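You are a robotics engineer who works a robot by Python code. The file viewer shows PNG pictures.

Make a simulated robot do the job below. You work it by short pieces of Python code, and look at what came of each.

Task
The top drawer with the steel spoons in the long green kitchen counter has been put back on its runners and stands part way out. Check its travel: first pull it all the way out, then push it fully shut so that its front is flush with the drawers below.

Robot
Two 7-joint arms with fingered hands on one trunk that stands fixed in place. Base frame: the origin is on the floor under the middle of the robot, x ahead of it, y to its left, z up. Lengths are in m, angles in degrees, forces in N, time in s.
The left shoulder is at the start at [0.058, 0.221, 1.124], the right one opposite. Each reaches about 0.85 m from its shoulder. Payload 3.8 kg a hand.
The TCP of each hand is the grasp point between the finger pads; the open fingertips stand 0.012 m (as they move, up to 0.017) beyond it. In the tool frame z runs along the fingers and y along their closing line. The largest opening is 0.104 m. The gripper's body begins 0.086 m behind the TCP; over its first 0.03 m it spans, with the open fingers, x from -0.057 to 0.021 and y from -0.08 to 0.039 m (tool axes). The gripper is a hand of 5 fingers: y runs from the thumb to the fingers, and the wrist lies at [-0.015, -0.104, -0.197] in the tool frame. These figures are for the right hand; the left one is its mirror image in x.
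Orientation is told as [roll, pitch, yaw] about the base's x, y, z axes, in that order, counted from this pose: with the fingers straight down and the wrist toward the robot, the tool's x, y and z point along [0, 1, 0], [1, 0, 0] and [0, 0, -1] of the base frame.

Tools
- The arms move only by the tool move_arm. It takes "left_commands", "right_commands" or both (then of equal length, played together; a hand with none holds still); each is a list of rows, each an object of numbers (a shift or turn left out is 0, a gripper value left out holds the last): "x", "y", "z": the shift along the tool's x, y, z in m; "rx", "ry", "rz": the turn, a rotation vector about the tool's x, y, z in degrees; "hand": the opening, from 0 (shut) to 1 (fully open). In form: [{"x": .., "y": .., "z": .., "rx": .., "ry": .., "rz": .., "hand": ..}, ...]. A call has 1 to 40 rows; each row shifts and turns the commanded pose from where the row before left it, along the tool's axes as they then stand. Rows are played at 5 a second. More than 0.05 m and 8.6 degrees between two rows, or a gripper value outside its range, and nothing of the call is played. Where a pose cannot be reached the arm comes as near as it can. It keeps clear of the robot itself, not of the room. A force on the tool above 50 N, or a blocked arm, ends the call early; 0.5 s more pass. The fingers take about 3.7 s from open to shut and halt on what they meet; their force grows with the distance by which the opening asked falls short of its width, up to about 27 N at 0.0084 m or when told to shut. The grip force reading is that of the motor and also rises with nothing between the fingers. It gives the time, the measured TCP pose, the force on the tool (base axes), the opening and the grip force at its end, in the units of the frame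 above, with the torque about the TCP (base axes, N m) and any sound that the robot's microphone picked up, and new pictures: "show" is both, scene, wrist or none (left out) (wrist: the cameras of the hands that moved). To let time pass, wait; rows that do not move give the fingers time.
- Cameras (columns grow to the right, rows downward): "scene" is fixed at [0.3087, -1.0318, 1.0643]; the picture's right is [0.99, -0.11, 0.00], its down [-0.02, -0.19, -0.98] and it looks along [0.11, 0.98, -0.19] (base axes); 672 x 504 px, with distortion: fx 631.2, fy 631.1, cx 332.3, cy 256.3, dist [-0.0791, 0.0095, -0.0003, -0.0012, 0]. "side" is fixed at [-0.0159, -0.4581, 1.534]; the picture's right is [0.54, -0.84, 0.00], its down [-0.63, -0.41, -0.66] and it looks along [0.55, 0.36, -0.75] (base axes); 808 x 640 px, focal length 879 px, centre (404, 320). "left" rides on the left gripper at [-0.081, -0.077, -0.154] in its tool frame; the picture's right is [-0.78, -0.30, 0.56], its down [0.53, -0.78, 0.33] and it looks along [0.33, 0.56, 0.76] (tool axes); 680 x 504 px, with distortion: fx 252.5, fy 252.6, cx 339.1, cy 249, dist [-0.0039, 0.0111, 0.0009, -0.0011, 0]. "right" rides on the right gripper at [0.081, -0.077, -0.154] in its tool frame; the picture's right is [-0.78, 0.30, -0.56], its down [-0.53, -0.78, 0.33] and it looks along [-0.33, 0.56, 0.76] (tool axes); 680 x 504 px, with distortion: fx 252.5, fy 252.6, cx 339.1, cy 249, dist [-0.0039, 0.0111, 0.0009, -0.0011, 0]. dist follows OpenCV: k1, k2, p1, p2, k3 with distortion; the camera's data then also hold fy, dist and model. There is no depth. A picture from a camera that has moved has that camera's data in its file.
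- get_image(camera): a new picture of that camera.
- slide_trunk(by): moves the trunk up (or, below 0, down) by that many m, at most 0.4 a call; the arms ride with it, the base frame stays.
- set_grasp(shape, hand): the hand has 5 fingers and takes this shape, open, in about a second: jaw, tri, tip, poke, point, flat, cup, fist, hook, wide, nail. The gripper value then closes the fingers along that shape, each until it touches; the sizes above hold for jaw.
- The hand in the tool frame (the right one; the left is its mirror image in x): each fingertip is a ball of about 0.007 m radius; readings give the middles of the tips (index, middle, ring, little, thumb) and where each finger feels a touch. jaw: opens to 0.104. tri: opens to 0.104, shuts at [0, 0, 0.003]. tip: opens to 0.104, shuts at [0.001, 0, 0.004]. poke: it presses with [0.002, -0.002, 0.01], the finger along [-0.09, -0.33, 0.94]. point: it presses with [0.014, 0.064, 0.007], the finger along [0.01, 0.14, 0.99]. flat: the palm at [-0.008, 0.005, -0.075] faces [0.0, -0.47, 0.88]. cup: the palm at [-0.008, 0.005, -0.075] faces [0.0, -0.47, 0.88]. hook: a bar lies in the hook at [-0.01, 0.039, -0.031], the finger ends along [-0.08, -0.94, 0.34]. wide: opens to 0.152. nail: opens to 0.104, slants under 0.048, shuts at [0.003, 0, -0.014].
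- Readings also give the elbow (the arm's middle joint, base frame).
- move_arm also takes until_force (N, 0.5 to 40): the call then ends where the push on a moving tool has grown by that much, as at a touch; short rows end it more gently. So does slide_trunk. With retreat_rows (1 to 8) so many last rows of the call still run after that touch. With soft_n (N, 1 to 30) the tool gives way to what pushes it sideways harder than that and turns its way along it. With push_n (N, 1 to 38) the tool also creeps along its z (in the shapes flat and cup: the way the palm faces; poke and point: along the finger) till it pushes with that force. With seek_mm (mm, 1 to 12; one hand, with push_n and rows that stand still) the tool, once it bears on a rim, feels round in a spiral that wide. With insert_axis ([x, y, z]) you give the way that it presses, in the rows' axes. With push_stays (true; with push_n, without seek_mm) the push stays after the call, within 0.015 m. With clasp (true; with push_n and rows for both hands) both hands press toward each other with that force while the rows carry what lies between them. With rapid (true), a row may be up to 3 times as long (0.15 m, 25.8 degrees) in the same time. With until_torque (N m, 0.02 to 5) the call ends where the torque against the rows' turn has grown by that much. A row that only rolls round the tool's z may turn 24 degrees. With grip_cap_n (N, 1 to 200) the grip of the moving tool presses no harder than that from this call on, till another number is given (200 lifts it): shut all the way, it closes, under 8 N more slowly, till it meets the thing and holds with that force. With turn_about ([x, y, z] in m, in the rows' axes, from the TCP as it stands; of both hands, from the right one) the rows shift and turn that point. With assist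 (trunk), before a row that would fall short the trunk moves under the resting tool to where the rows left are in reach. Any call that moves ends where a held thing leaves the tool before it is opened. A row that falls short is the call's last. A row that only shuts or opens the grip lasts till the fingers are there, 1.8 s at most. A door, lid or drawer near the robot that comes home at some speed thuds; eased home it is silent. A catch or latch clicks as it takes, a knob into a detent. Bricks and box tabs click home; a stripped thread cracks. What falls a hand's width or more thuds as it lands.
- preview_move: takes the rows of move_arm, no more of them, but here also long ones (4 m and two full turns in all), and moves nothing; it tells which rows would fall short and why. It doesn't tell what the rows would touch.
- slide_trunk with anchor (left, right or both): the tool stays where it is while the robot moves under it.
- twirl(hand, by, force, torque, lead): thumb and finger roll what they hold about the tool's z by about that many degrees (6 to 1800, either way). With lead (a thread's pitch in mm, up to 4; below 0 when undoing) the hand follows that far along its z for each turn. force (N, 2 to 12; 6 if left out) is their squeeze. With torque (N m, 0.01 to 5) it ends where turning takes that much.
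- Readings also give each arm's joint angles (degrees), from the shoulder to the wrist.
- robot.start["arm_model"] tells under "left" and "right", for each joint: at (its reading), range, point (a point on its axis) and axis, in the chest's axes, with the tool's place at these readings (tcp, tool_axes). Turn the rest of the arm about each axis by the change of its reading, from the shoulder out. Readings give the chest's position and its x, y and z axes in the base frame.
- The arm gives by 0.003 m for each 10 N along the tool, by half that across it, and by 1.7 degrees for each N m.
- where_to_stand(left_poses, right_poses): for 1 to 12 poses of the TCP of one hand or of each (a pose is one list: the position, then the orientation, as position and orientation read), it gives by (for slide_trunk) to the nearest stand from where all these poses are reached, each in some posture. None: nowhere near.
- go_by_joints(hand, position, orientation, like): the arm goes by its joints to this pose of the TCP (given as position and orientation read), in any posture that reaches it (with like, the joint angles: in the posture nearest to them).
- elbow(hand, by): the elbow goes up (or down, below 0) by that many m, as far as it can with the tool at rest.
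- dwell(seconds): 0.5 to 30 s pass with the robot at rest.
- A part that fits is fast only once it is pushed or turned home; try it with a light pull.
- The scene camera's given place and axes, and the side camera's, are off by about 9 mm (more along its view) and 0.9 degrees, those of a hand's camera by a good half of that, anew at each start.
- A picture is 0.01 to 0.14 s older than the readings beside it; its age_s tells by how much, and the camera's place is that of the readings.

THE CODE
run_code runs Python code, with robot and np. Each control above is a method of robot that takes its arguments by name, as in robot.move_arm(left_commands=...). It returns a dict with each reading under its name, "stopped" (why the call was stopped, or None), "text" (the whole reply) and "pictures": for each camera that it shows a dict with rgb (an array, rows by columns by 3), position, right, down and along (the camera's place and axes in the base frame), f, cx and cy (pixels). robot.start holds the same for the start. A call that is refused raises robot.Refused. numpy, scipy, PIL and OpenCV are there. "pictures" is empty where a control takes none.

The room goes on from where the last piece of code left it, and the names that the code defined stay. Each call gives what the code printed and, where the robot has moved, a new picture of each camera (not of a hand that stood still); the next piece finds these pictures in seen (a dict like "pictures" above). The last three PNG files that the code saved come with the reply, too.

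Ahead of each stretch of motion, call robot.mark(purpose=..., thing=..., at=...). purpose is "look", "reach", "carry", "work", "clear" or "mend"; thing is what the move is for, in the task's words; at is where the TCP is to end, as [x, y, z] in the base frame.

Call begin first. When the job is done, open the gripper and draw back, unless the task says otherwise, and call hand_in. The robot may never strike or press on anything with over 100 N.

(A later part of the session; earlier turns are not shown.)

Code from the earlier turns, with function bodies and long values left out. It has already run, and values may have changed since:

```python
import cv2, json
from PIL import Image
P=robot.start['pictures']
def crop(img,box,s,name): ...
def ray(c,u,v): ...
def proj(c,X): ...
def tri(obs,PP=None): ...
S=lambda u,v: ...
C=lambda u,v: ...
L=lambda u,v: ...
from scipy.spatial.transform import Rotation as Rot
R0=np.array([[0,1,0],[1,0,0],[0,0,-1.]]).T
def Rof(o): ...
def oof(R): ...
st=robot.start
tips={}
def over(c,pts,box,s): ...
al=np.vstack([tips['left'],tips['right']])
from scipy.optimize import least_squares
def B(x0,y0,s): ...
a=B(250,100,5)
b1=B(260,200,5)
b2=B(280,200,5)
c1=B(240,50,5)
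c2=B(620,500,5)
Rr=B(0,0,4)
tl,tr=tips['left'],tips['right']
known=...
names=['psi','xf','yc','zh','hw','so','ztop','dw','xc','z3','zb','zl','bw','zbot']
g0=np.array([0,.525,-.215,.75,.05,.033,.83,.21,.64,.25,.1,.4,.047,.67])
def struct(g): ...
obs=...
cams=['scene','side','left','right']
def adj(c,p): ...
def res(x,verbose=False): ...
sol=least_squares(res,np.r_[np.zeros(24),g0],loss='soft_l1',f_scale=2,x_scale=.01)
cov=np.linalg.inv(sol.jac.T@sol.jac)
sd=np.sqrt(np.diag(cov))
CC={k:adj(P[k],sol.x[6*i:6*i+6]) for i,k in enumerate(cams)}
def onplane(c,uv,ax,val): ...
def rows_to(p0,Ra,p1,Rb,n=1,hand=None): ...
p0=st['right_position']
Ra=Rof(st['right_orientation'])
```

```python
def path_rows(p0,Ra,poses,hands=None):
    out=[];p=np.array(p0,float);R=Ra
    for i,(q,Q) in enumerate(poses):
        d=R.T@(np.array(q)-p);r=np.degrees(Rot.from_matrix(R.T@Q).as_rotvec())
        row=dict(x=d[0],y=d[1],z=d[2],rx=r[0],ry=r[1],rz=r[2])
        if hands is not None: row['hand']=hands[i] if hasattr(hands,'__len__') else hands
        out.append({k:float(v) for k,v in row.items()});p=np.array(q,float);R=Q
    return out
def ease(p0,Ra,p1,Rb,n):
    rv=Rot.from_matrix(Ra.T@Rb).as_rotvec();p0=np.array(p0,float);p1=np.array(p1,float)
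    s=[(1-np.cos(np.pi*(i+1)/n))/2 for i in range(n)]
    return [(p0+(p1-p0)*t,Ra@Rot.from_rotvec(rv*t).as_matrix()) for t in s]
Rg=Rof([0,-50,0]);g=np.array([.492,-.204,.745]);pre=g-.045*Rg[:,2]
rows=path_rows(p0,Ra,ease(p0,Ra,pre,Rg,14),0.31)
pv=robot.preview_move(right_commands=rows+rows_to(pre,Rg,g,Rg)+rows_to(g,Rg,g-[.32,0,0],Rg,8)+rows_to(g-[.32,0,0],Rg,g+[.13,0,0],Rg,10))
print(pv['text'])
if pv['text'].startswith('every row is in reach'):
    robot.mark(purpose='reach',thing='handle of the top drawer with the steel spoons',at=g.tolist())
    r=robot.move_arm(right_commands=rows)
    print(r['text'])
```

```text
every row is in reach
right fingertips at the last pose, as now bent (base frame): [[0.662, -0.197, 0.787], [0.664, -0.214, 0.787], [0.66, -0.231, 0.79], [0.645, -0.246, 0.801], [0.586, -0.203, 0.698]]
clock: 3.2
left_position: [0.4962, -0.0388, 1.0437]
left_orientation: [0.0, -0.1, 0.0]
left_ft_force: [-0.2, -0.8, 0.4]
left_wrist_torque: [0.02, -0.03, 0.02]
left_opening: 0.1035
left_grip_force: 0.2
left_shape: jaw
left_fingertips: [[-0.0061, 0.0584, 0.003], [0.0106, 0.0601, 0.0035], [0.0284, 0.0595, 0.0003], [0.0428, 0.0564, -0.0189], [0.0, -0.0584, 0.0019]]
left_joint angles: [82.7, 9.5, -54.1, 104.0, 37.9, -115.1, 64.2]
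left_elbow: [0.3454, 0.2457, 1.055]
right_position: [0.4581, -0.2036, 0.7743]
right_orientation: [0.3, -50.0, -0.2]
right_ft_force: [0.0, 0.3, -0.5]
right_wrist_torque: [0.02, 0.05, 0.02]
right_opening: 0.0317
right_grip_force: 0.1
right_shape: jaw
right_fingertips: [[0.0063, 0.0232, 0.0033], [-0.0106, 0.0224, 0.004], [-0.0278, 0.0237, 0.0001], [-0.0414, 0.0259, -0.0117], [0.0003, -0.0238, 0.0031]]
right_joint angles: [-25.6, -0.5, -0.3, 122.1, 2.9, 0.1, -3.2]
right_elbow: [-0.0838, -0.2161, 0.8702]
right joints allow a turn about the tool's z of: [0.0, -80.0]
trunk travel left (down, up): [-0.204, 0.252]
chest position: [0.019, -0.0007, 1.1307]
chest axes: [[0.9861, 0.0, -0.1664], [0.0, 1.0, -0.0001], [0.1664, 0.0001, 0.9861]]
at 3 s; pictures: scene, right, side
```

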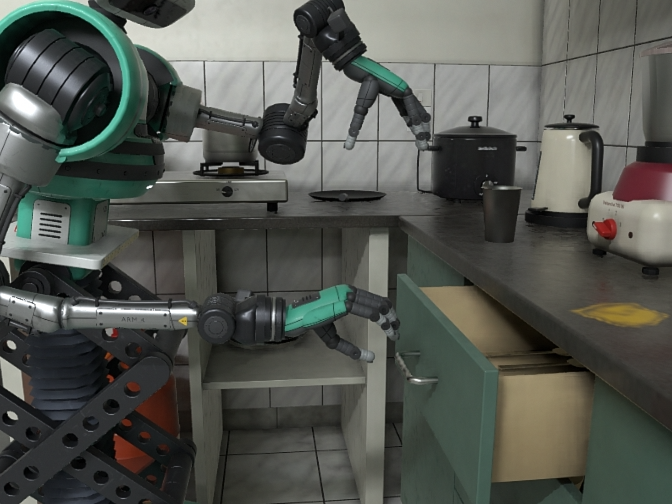

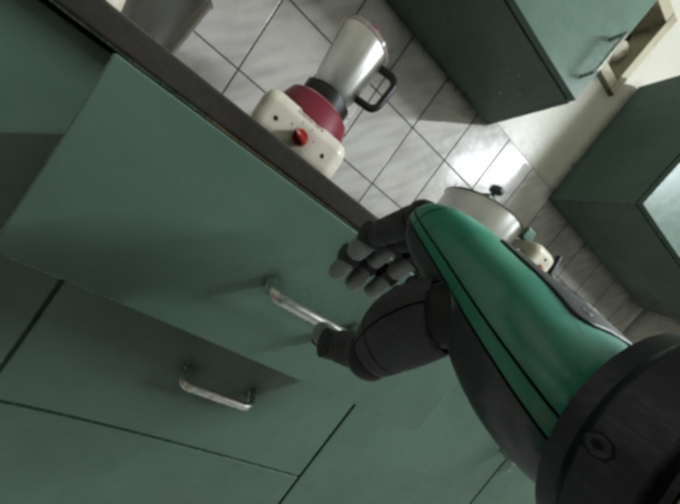

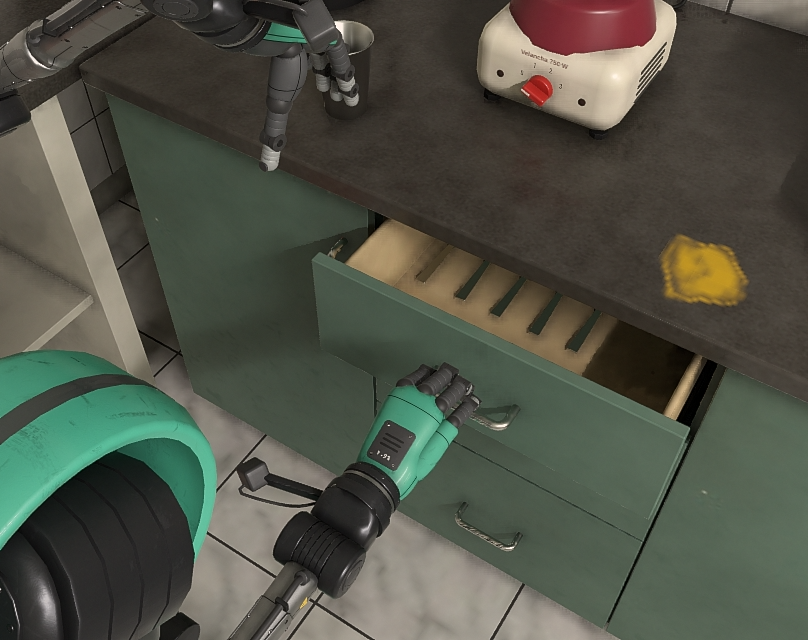

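```python
def corr(c,k):
    i=cams.index(k);p=sol.x[6*i:6*i+6]
    A=np.stack([P[k][a] for a in ['right','down','along']],1);Bm=np.stack([c[a] for a in ['right','down','along']],1)
    M=Bm@A.T
    return adj(c,np.r_[M@p[:3],M@p[3:]])
def tipsW(r,h='right'): return np.array(r[h+'_position'])+np.array(r[h+'_fingertips'])@Rof(r[h+'_orientation']).T
pts=struct(sol.x[24:])
bar=np.array([[.492,y,.7451] for y in np.linspace(-.256,-.186,5)]+[pts['pL'],pts['pR'],pts['tL'],pts['tR']])
al=np.vstack([bar,tipsW(r)])
Image.fromarray(over(corr(seen['right'],'right'),al,(240,210,440,390),5)).save('a.png')
Image.fromarray(over(corr(seen['scene'],'scene'),al,(320,260,510,410),6)).save('b.png')
```

```text
at 3 s; pictures: a.png, b.png
```

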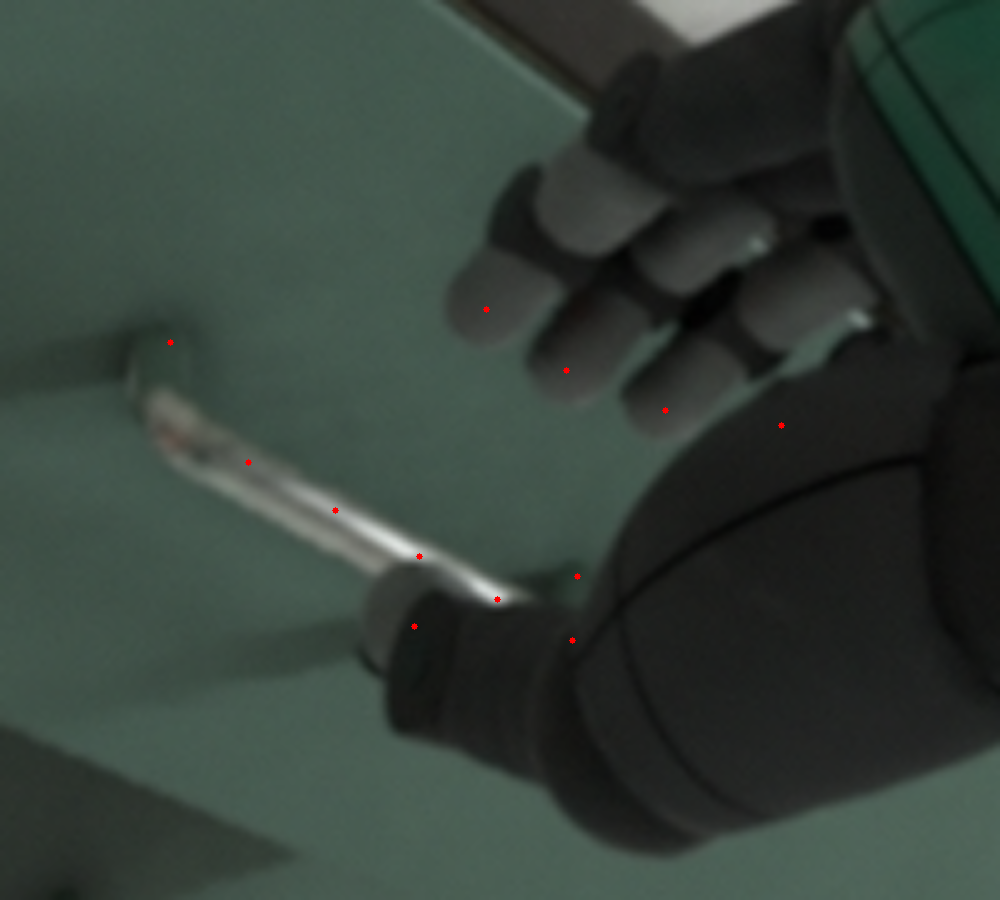

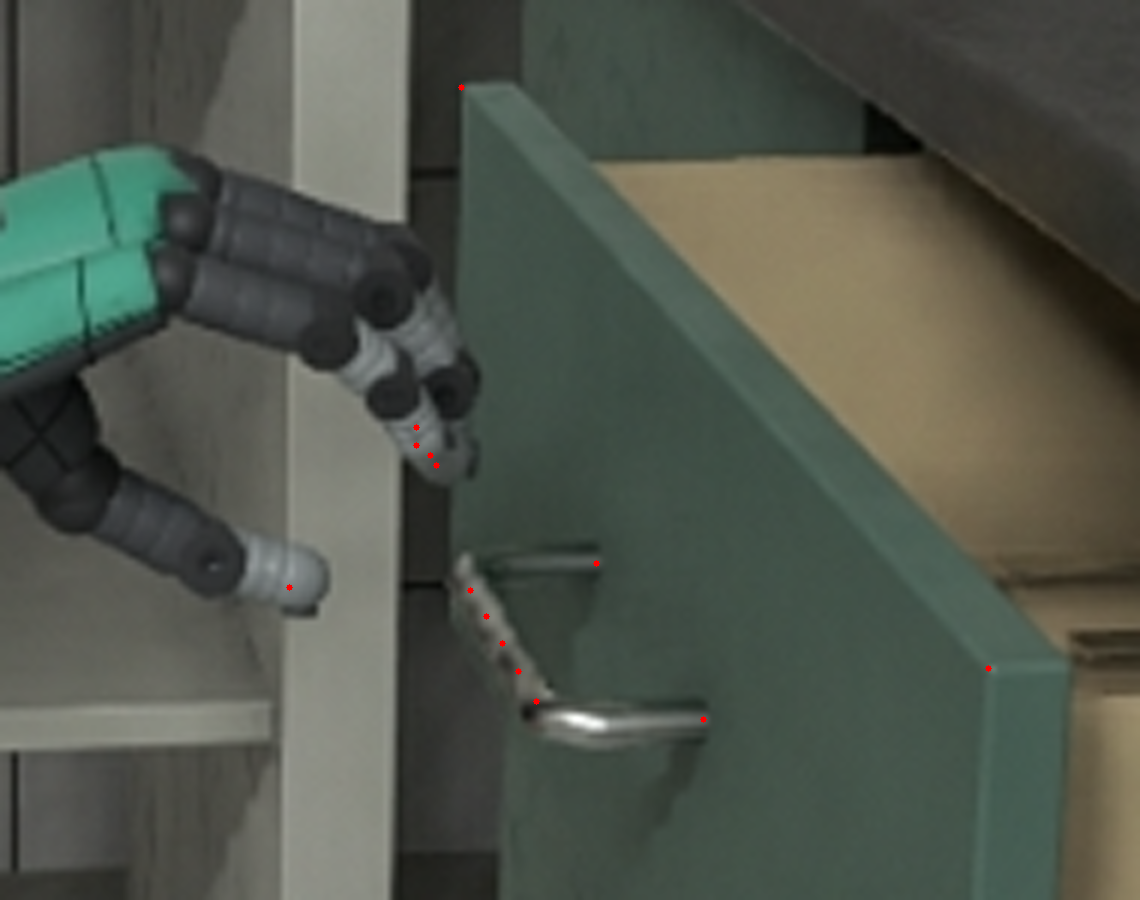

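```python
g=np.array([.4925,-.204,.7425])
def show(r,h='right'):
    for l in r['text'].split('\n'):
        if not l.startswith(('left','chest','trunk')): print(l)
    print('stopped',r['stopped'])
robot.mark(purpose='reach',thing='handle of the top drawer with the steel spoons',at=g.tolist())
rows=path_rows(pre,Rg,ease(pre,Rg,g,Rg,5),[.31,.31,.31,.27,.22])+[{'hand':0.0}]
r=robot.move_arm(right_commands=rows)
show(r)
```

```text
clock: 6.2
right_position: [0.4937, -0.203, 0.7396]
right_orientation: [-0.2, -49.8, 0.3]
right_ft_force: [1.4, 2.2, 0.8]
right_wrist_torque: [-0.27, 0.01, 0.11]
right_opening: 0.004
right_grip_force: 26.6
right_shape: jaw
right_fingertips: [[0.002, 0.0057, 0.0017], [-0.0112, 0.0051, 0.0019], [-0.0268, 0.0075, -0.0002], [-0.043, 0.0056, -0.0125], [0.0001, -0.0081, 0.0021]]
right_touch: [[0.0009, 0.0041, -0.002], [-0.0105, 0.0026, -0.0008], [-0.0275, 0.004, -0.0028], [-0.0447, 0.0035, -0.0075], [0.0004, -0.0055, -0.0039]]
right_joint angles: [-17.4, -0.2, -0.3, 111.1, 2.8, 2.7, -3.3]
right_elbow: [-0.0484, -0.2195, 0.8534]
right joints allow a turn about the tool's z of: [0.0, -80.0]
stopped None
at 6 s; pictures: scene, right, side
```

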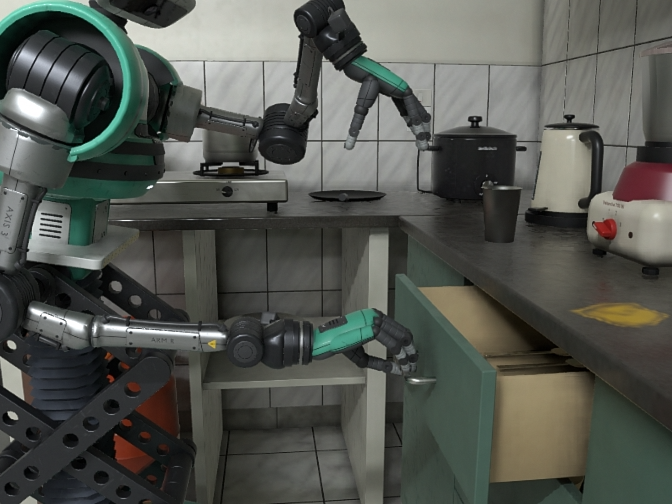

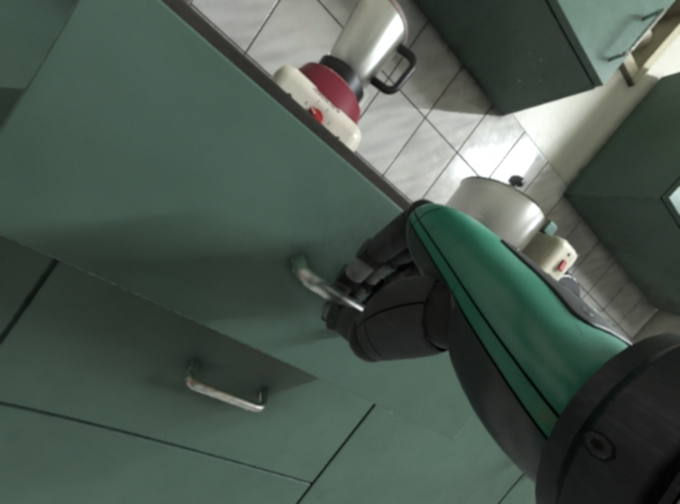

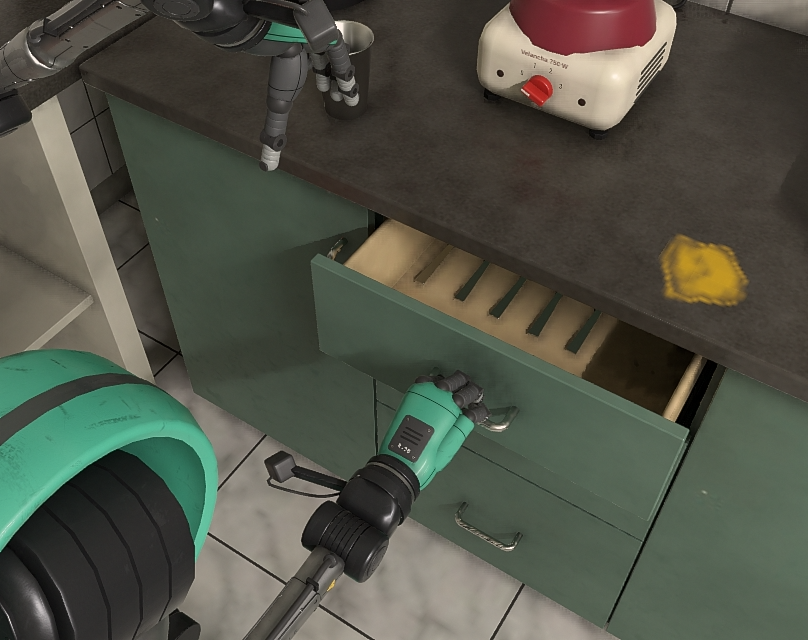

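```python
pg=np.array(r['right_position'])
def line(d,n,R=Rg,**kw):
    v=R.T@np.array(d,float)/n
    return [dict(x=float(v[0]),y=float(v[1]),z=float(v[2]),**kw) for _ in range(n)]
rows=line([-.31,0,0],31)
print(robot.preview_move(right_commands=rows)['text'])
robot.mark(purpose='work',thing='pull the top drawer all the way out',at=(pg+[-.31,0,0]).tolist())
r=robot.move_arm(right_commands=rows,until_force=15)
show(r)
```

```text
every row is in reach
right fingertips at the last pose, as now bent (base frame): [[0.187, -0.201, 0.747], [0.188, -0.214, 0.747], [0.187, -0.23, 0.75], [0.177, -0.246, 0.756], [0.179, -0.203, 0.737]]
clock: 18.3
right_position: [0.2159, -0.2021, 0.7388]
right_orientation: [-0.5, -50.1, 0.4]
right_ft_force: [1.6, 3.2, -4.8]
right_wrist_torque: [-0.24, -0.03, 0.04]
right_opening: 0.0029
right_grip_force: 27.4
right_shape: jaw
right_fingertips: [[0.002, 0.0057, 0.0017], [-0.0112, 0.0051, 0.0019], [-0.0277, 0.0078, 0.0007], [-0.043, 0.0056, -0.0125], [0.0001, -0.0081, 0.0021]]
right_touch: [[0.0018, 0.0027, -0.0015], [-0.01, 0.0022, -0.001], [-0.0288, 0.0038, -0.0033], [-0.0444, 0.0043, -0.0077], [-0.0002, -0.0045, -0.0036]]
right_joint angles: [-64.7, 26.2, -12.6, 124.2, 39.6, 48.7, -33.4]
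right_elbow: [-0.1905, -0.3443, 1.0234]
right joints allow a turn about the tool's z of: [20.0, -90.0]
stopped in row 29 (right hand): the force on the tool changed by as much as was asked; the commanded pose now lies on the row's line, as far along as the tool got
stopped stopped in row 29 (right hand): the force on the tool changed by as much as was asked; the commanded pose now lies on the row's line, as far along as the tool got
at 18 s; pictures: scene, right, side
```

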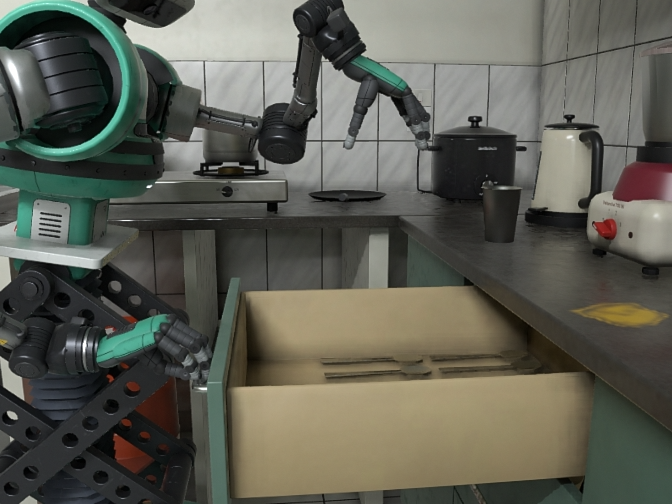

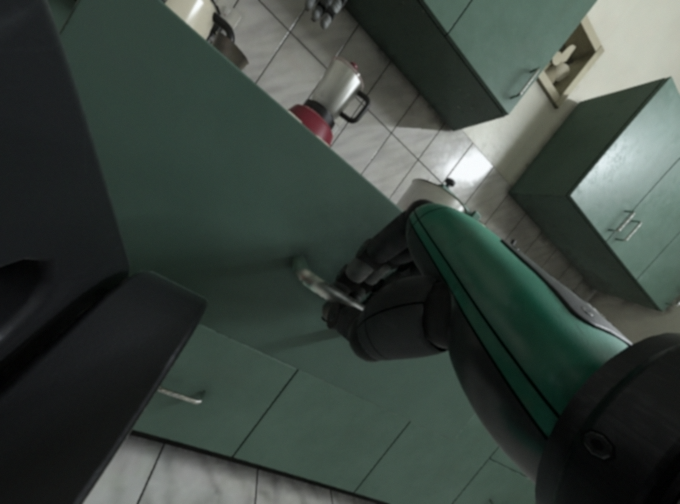

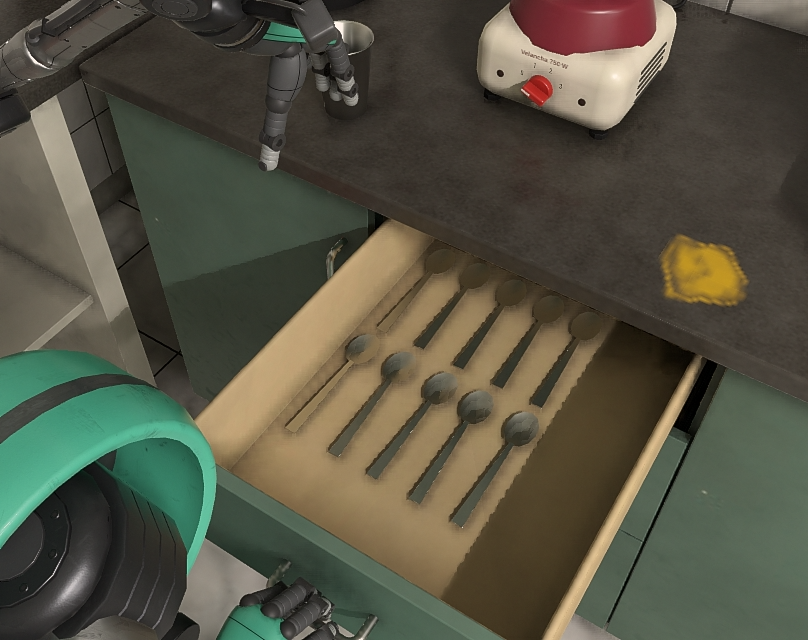

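```python
pout=np.array(r['right_position'])
im=seen['scene']['rgb']
im2=(255*(im/255.)**0.55).astype(np.uint8)
crop(im2,(420,270,640,504),5,'a.png')
g2=sol.x[24:].copy();g2[1]=.2455
p2=struct(g2)
al=np.array([p2[k] for k in ['pL','pR','tL','tR','uL','uR']])
Image.fromarray(over(corr(seen['scene'],'scene'),al,(0,260,280,504),4)).save('b.png')
for uv in [(527,330),(527,350),(590,375)]:
    print(uv,onplane(CC['scene'],uv,1,-.221+.19).round(3),onplane(CC['scene'],uv,1,-.221-.205).round(3))
print(seen['right']['position'])
```

```text
(527, 330) [ 0.754 -0.031  0.728] [ 0.576 -0.426  0.861]
(527, 350) [ 0.756 -0.031  0.691] [ 0.577 -0.426  0.839]
(590, 375) [ 0.88  -0.031  0.638] [ 0.652 -0.426  0.807]
[ 0.0488 -0.1198  0.7797]
at 18 s; pictures: a.png, b.png
```

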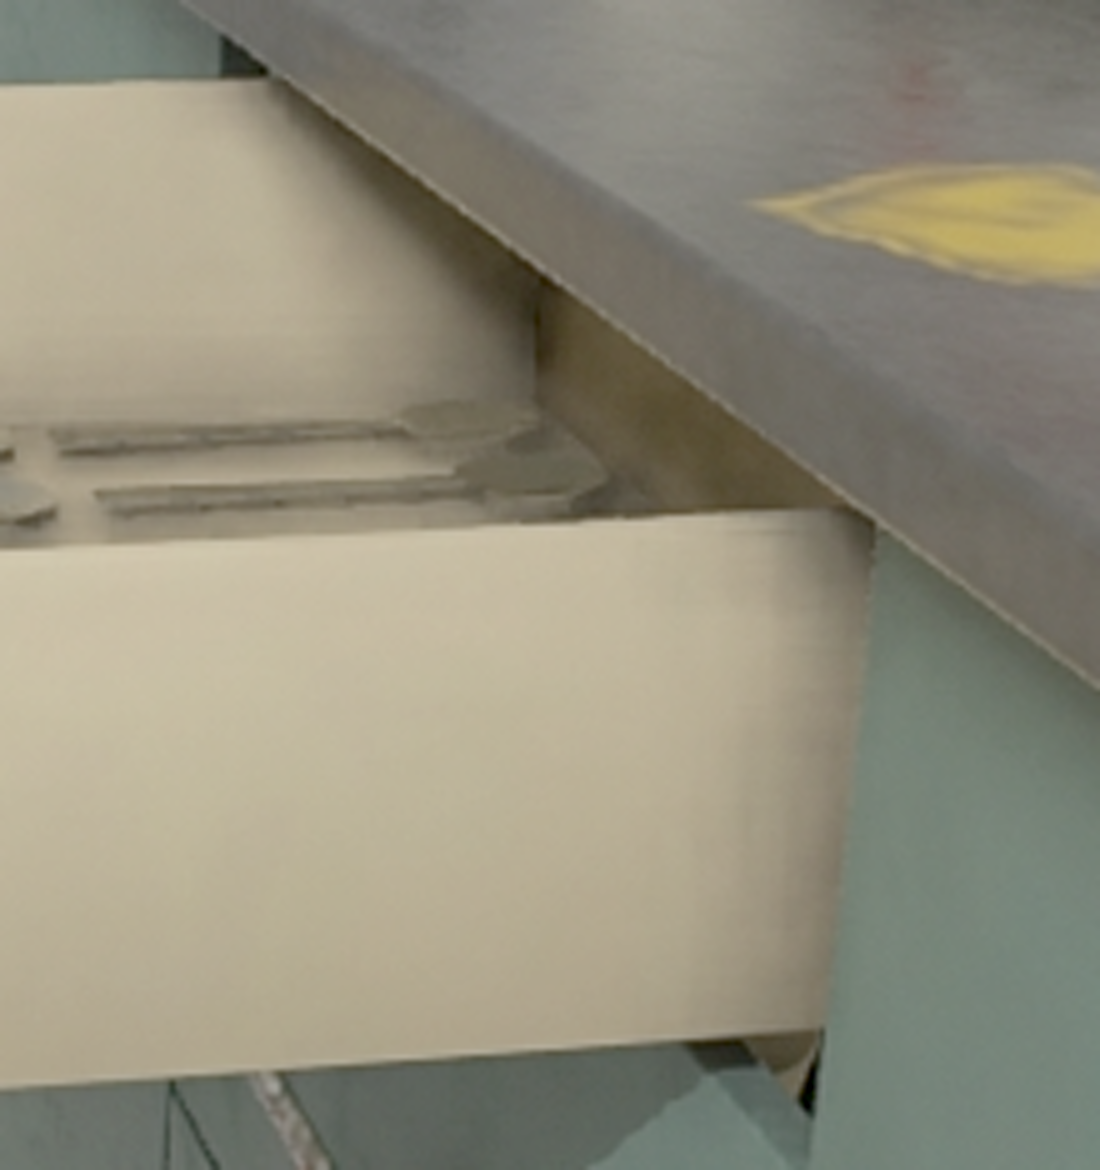

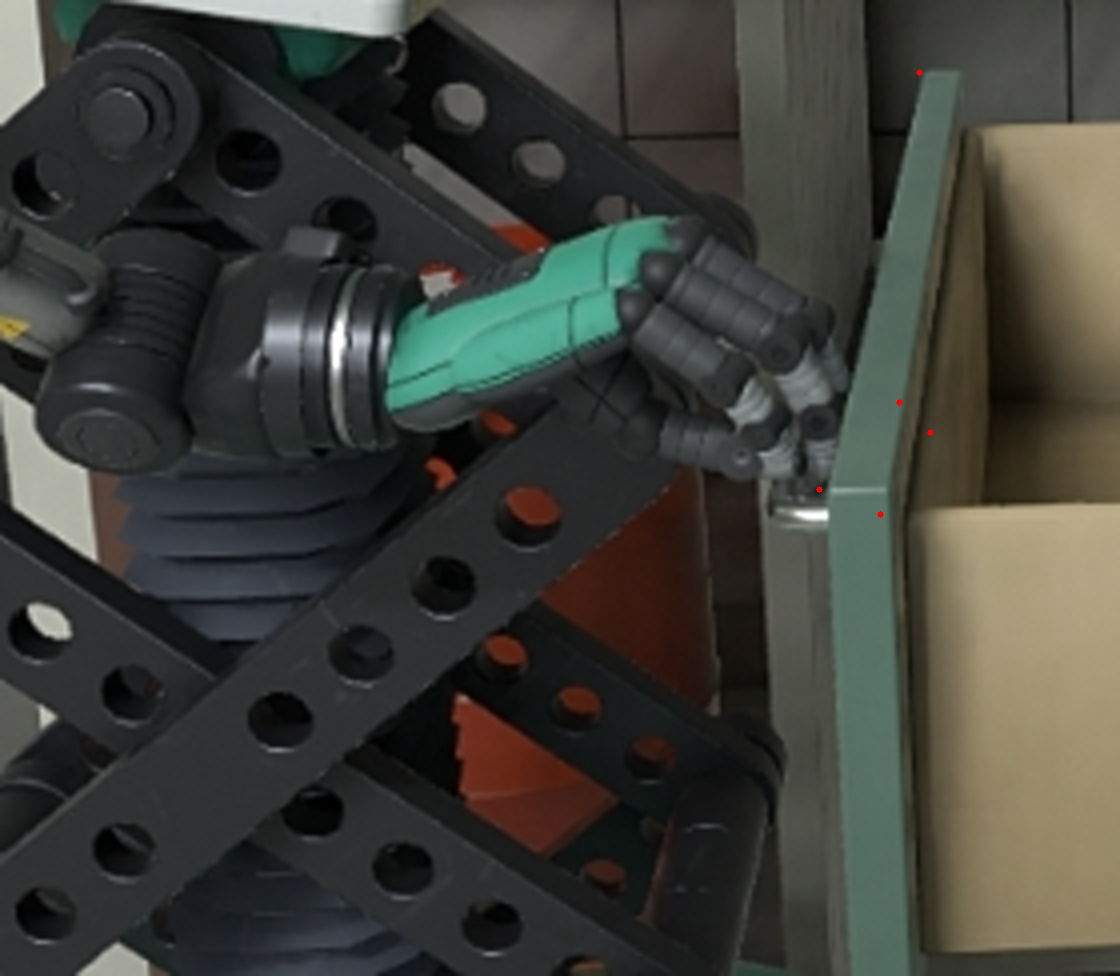

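```python
robot.mark(purpose='work',thing='pull the top drawer all the way out, against its end stop',at=(pout+[-.005,0,0]).tolist())
r=robot.move_arm(right_commands=line([-.006,0,0],2)+[{'x':0.0}]*3)
show(r)
```

```text
clock: 19.5
right_position: [0.2158, -0.2027, 0.7392]
right_orientation: [-0.4, -50.1, 0.4]
right_ft_force: [14.6, 3.2, -10.5]
right_mean force: [14.0, 3.61, -10.23]
right_wrist_torque: [-0.16, 0.0, 0.14]
right_opening: 0.0029
right_grip_force: 26.7
right_shape: jaw
right_fingertips: [[0.002, 0.0057, 0.0017], [-0.0111, 0.0059, 0.0027], [-0.027, 0.0091, 0.0002], [-0.043, 0.0056, -0.0125], [0.0007, -0.007, 0.0019]]
right_touch: [[0.0016, 0.0041, -0.002], [-0.01, 0.0027, -0.0014], [-0.0265, 0.0042, -0.0028], [-0.0446, 0.0037, -0.0074], [-0.0003, -0.005, -0.0026]]
right_joint angles: [-65.1, 26.4, -12.6, 124.2, 39.3, 49.2, -33.1]
right_elbow: [-0.189, -0.3458, 1.0253]
right joints allow a turn about the tool's z of: [20.0, -90.0]
stopped None
at 20 s; pictures: scene, side
```

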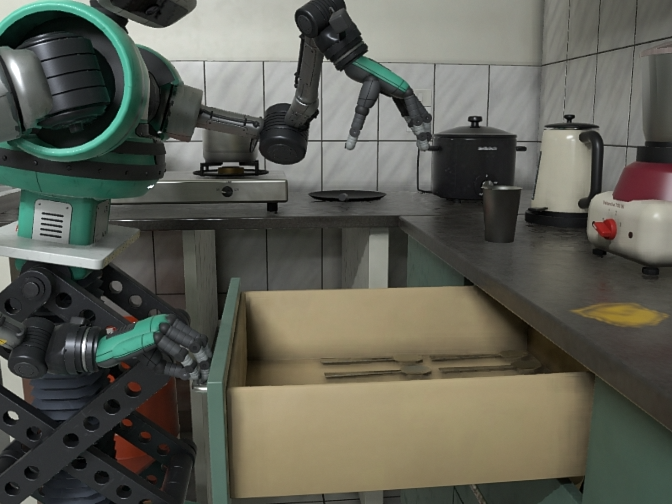

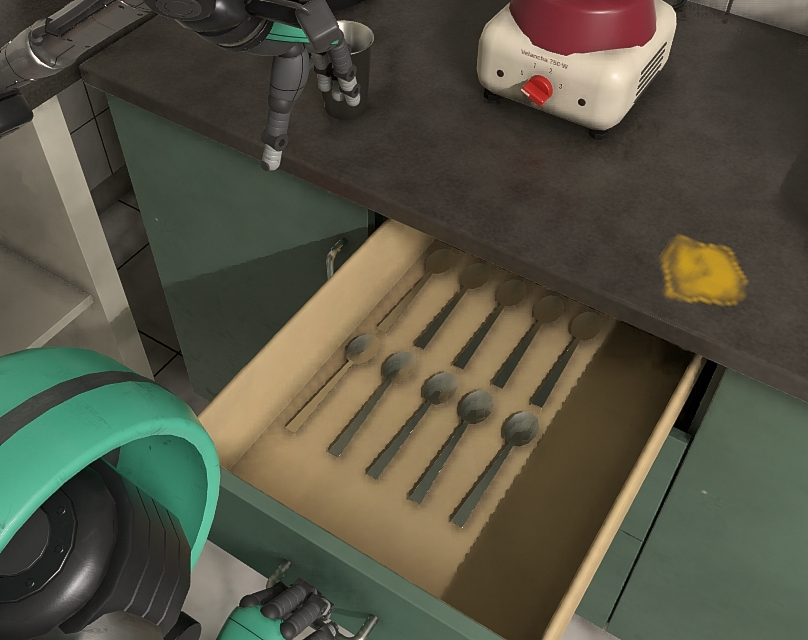

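```python
print('counter edge',[onplane(CC['scene'],uv,2,.828).round(3) for uv in [(457,270),(528,326),(595,375)]])
robot.mark(purpose='work',thing='push the top drawer fully shut',at=[.615,-.203,.74])
stp=np.array([.004,.008,.012]+[.016]*20+[.012,.008,.005])
rows=[line([s,0,0],1)[0] for s in stp]
r=robot.move_arm(right_commands=rows)
show(r)
if r['stopped'] is None and abs(r['right_ft_force'][0])<15:
    r=robot.move_arm(right_commands=line([.055,0,0],11),until_force=14)
    show(r)
```

```text
counter edge [array([0.635, 0.008, 0.828]), array([ 0.628, -0.313,  0.828]), array([ 0.629, -0.475,  0.828])]
clock: 25.1
right_position: [0.5793, -0.2032, 0.7389]
right_orientation: [-0.5, -50.0, 0.4]
right_ft_force: [-1.9, 0.6, -6.2]
right_wrist_torque: [-0.24, -0.07, 0.0]
right_opening: 0.0033
right_grip_force: 27.0
right_shape: jaw
right_fingertips: [[0.0022, 0.0041, 0.0019], [-0.0109, 0.0048, 0.0021], [-0.0276, 0.0072, -0.001], [-0.0434, 0.0058, -0.013], [0.0001, -0.0078, 0.0016]]
right_touch: [[0.0021, 0.002, -0.003], [-0.0099, 0.0023, -0.0021], [-0.0265, 0.0035, -0.0042], [-0.0438, 0.0033, -0.0085], [-0.0003, -0.0054, -0.0045]]
right_joint angles: [-1.1, -0.9, 0.1, 97.9, 45.7, -0.3, -46.9]
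right_elbow: [0.0353, -0.2155, 0.8325]
right joints allow a turn about the tool's z of: [0.0, -70.0]
stopped None
clock: 28.2
right_position: [0.6276, -0.2037, 0.736]
right_orientation: [-0.3, -50.2, 0.2]
right_ft_force: [-7.2, 0.4, -4.5]
right_wrist_torque: [-0.04, -0.22, 0.08]
right_opening: 0.0018
right_grip_force: 27.2
right_shape: jaw
right_fingertips: [[0.0058, 0.0005, 0.0019], [-0.011, 0.0011, -0.0001], [-0.0275, 0.0028, -0.001], [-0.0427, 0.0052, -0.0123], [0.0008, -0.0066, 0.0013]]
right_touch: [-, -, -, [-0.0417, 0.0014, -0.015], [0.0009, -0.0063, -0.0074]]
right_joint angles: [8.6, 0.5, -1.0, 87.2, 45.7, 1.3, -45.3]
right_elbow: [0.0824, -0.2225, 0.8309]
right joints allow a turn about the tool's z of: [10.0, -120.0]
heard: thud
stopped in row 11 (right hand): the force on the tool changed by as much as was asked; the commanded pose now lies on the row's line, as far along as the tool got
stopped stopped in row 11 (right hand): the force on the tool changed by as much as was asked; the commanded pose now lies on the row's line, as far along as the tool got
at 28 s; pictures: scene, right, side
```

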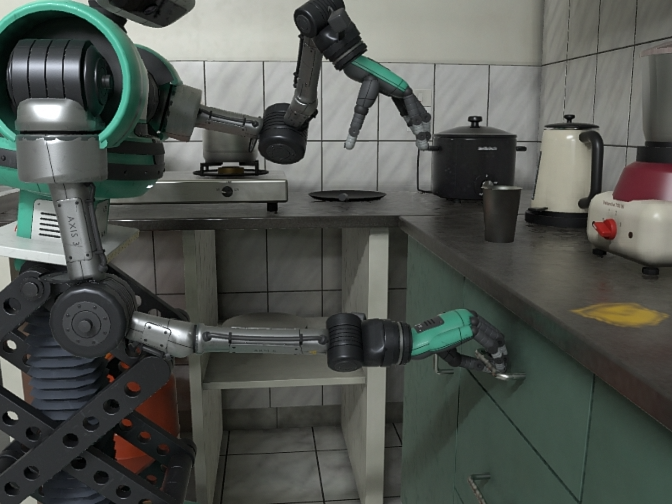

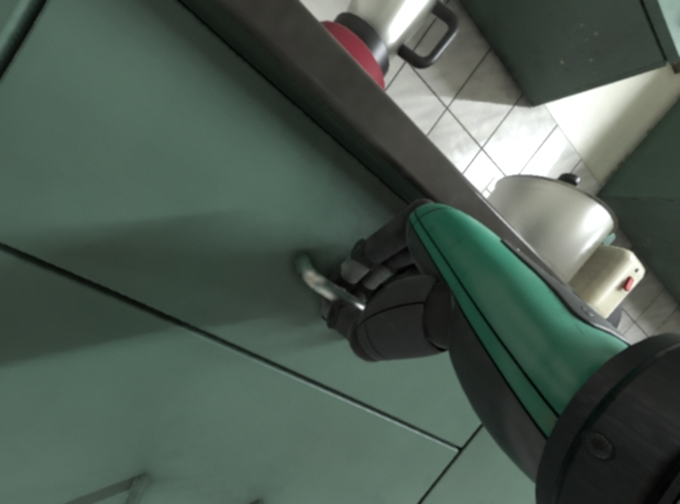

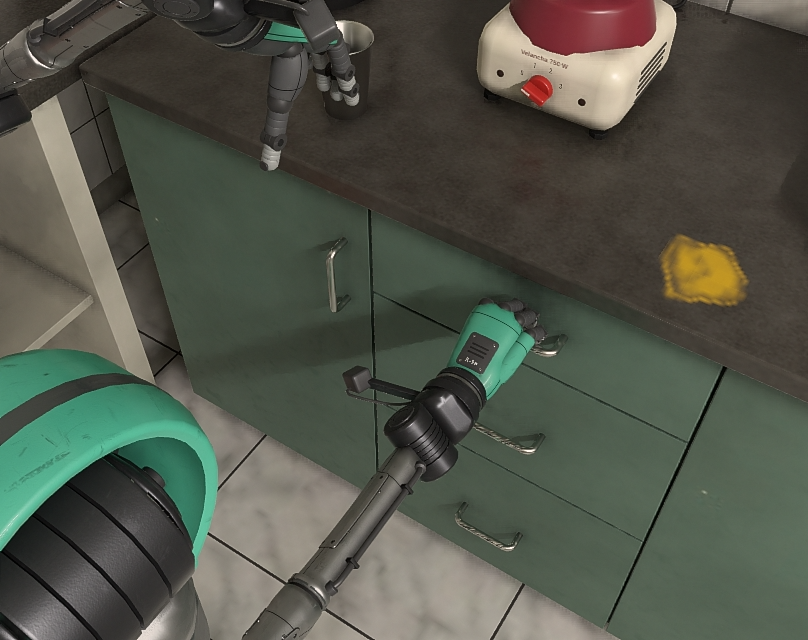

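```python
def gam(im): return (255*(im/255.)**0.6).astype(np.uint8)
crop(gam(seen['scene']['rgb']),(420,250,640,504),4,'a.png')
crop(gam(seen['side']['rgb']),(340,190,740,580),3,'b.png')
crop(gam(seen['right']['rgb']),(260,220,520,504),4,'c.png')
```

```text
at 28 s; pictures: a.png, b.png, c.png
```

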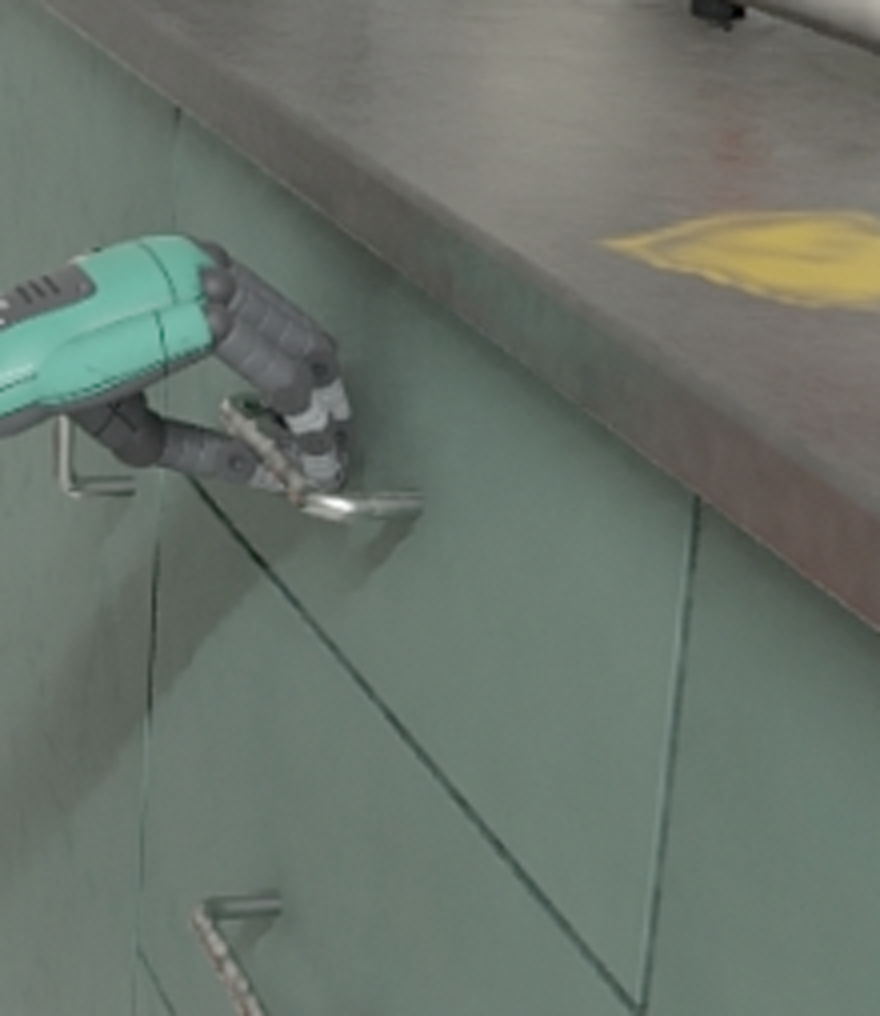

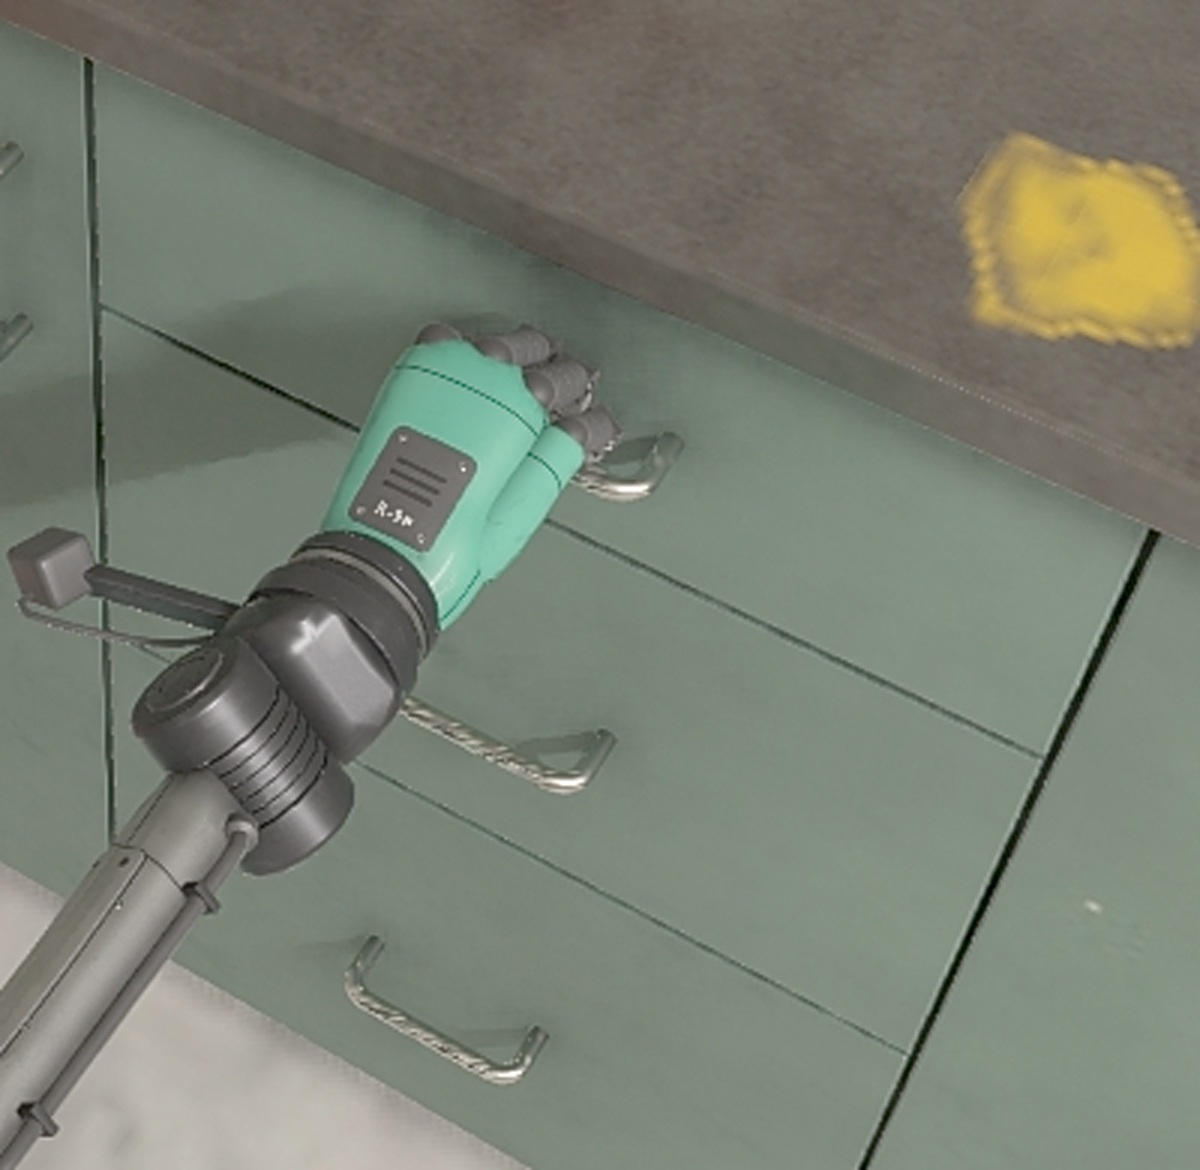

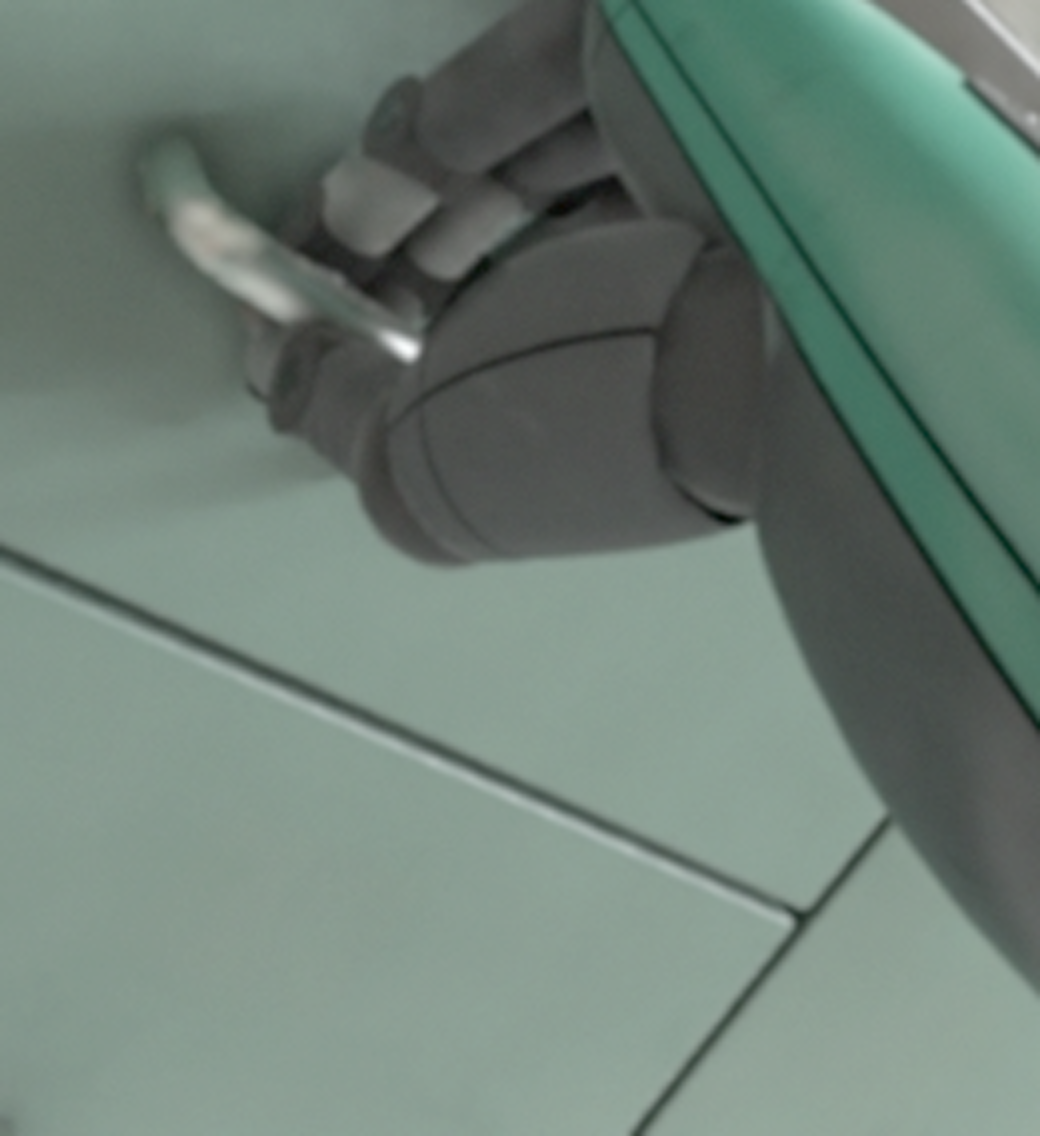

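```python
pe=np.array(r['right_position'])
end=pe-.004*Rg[:,1]-.15*Rg[:,2]
robot.mark(purpose='clear',thing='handle of the top drawer',at=end.tolist())
rows=[dict(y=-.001,z=-.0005,hand=.16),dict(y=-.0015,z=-.001,hand=.16),dict(y=-.001,z=-.002,hand=.2),dict(y=-.0005,z=-.003,hand=.24),dict(z=-.005,hand=.27),dict(z=-.009,hand=.3)]
rows+=[dict(z=-s,hand=.7) for s in [.014,.02,.025,.025,.022,.015,.008]]
r=robot.move_arm(right_commands=rows)
show(r)
```

```text
clock: 32.6
right_position: [0.5092, -0.2016, 0.8297]
right_orientation: [-0.1, -50.0, 0.0]
right_ft_force: [0.2, 0.6, 0.6]
right_wrist_torque: [-0.02, -0.01, 0.0]
right_opening: 0.0744
right_grip_force: 0.1
right_shape: jaw
right_fingertips: [[0.0059, 0.0432, 0.0038], [-0.0112, 0.043, 0.0039], [-0.0284, 0.0436, -0.0001], [-0.0423, 0.042, -0.0123], [-0.0005, -0.0442, 0.0027]]
right_joint angles: [-14.2, 13.1, -6.3, 125.1, -36.5, -18.0, 45.0]
right_elbow: [-0.0317, -0.2829, 0.8524]
right joints allow a turn about the tool's z of: [10.0, -60.0]
stopped None
at 33 s; pictures: scene, right, side
```

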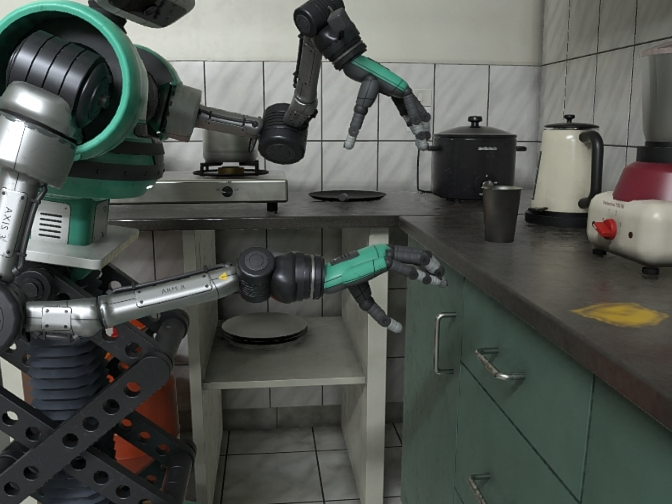

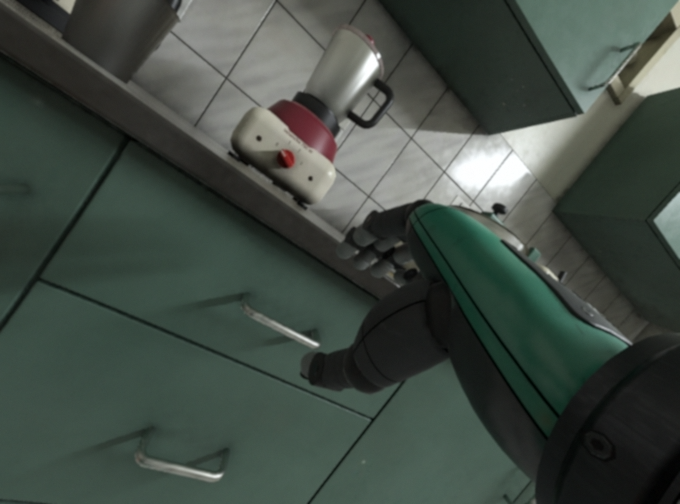

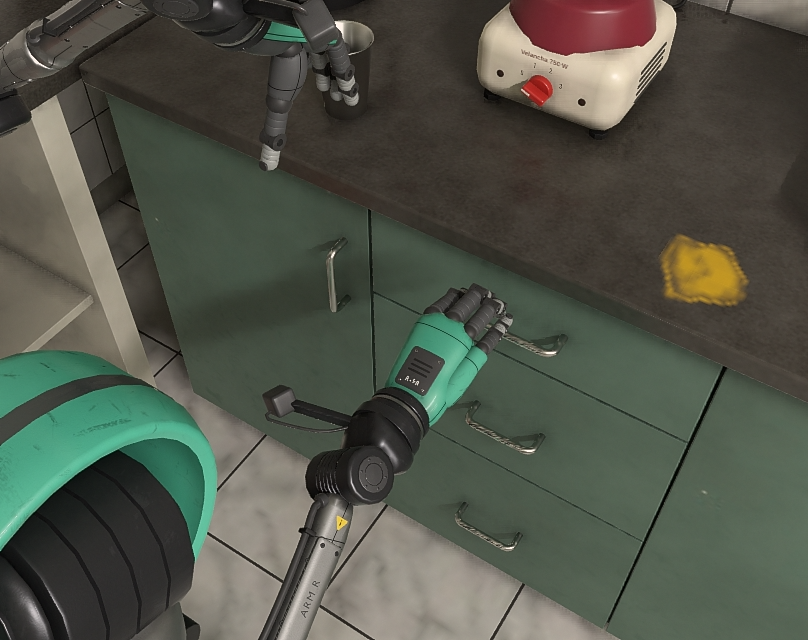

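```python
crop(gam(seen['scene']['rgb']),(420,250,640,504),4,'a.png')
crop(gam(seen['side']['rgb']),(340,190,740,580),3,'b.png')
crop(gam(seen['right']['rgb']),(0,220,440,504),3,'c.png')
```

```text
at 33 s; pictures: a.png, b.png, c.png
```

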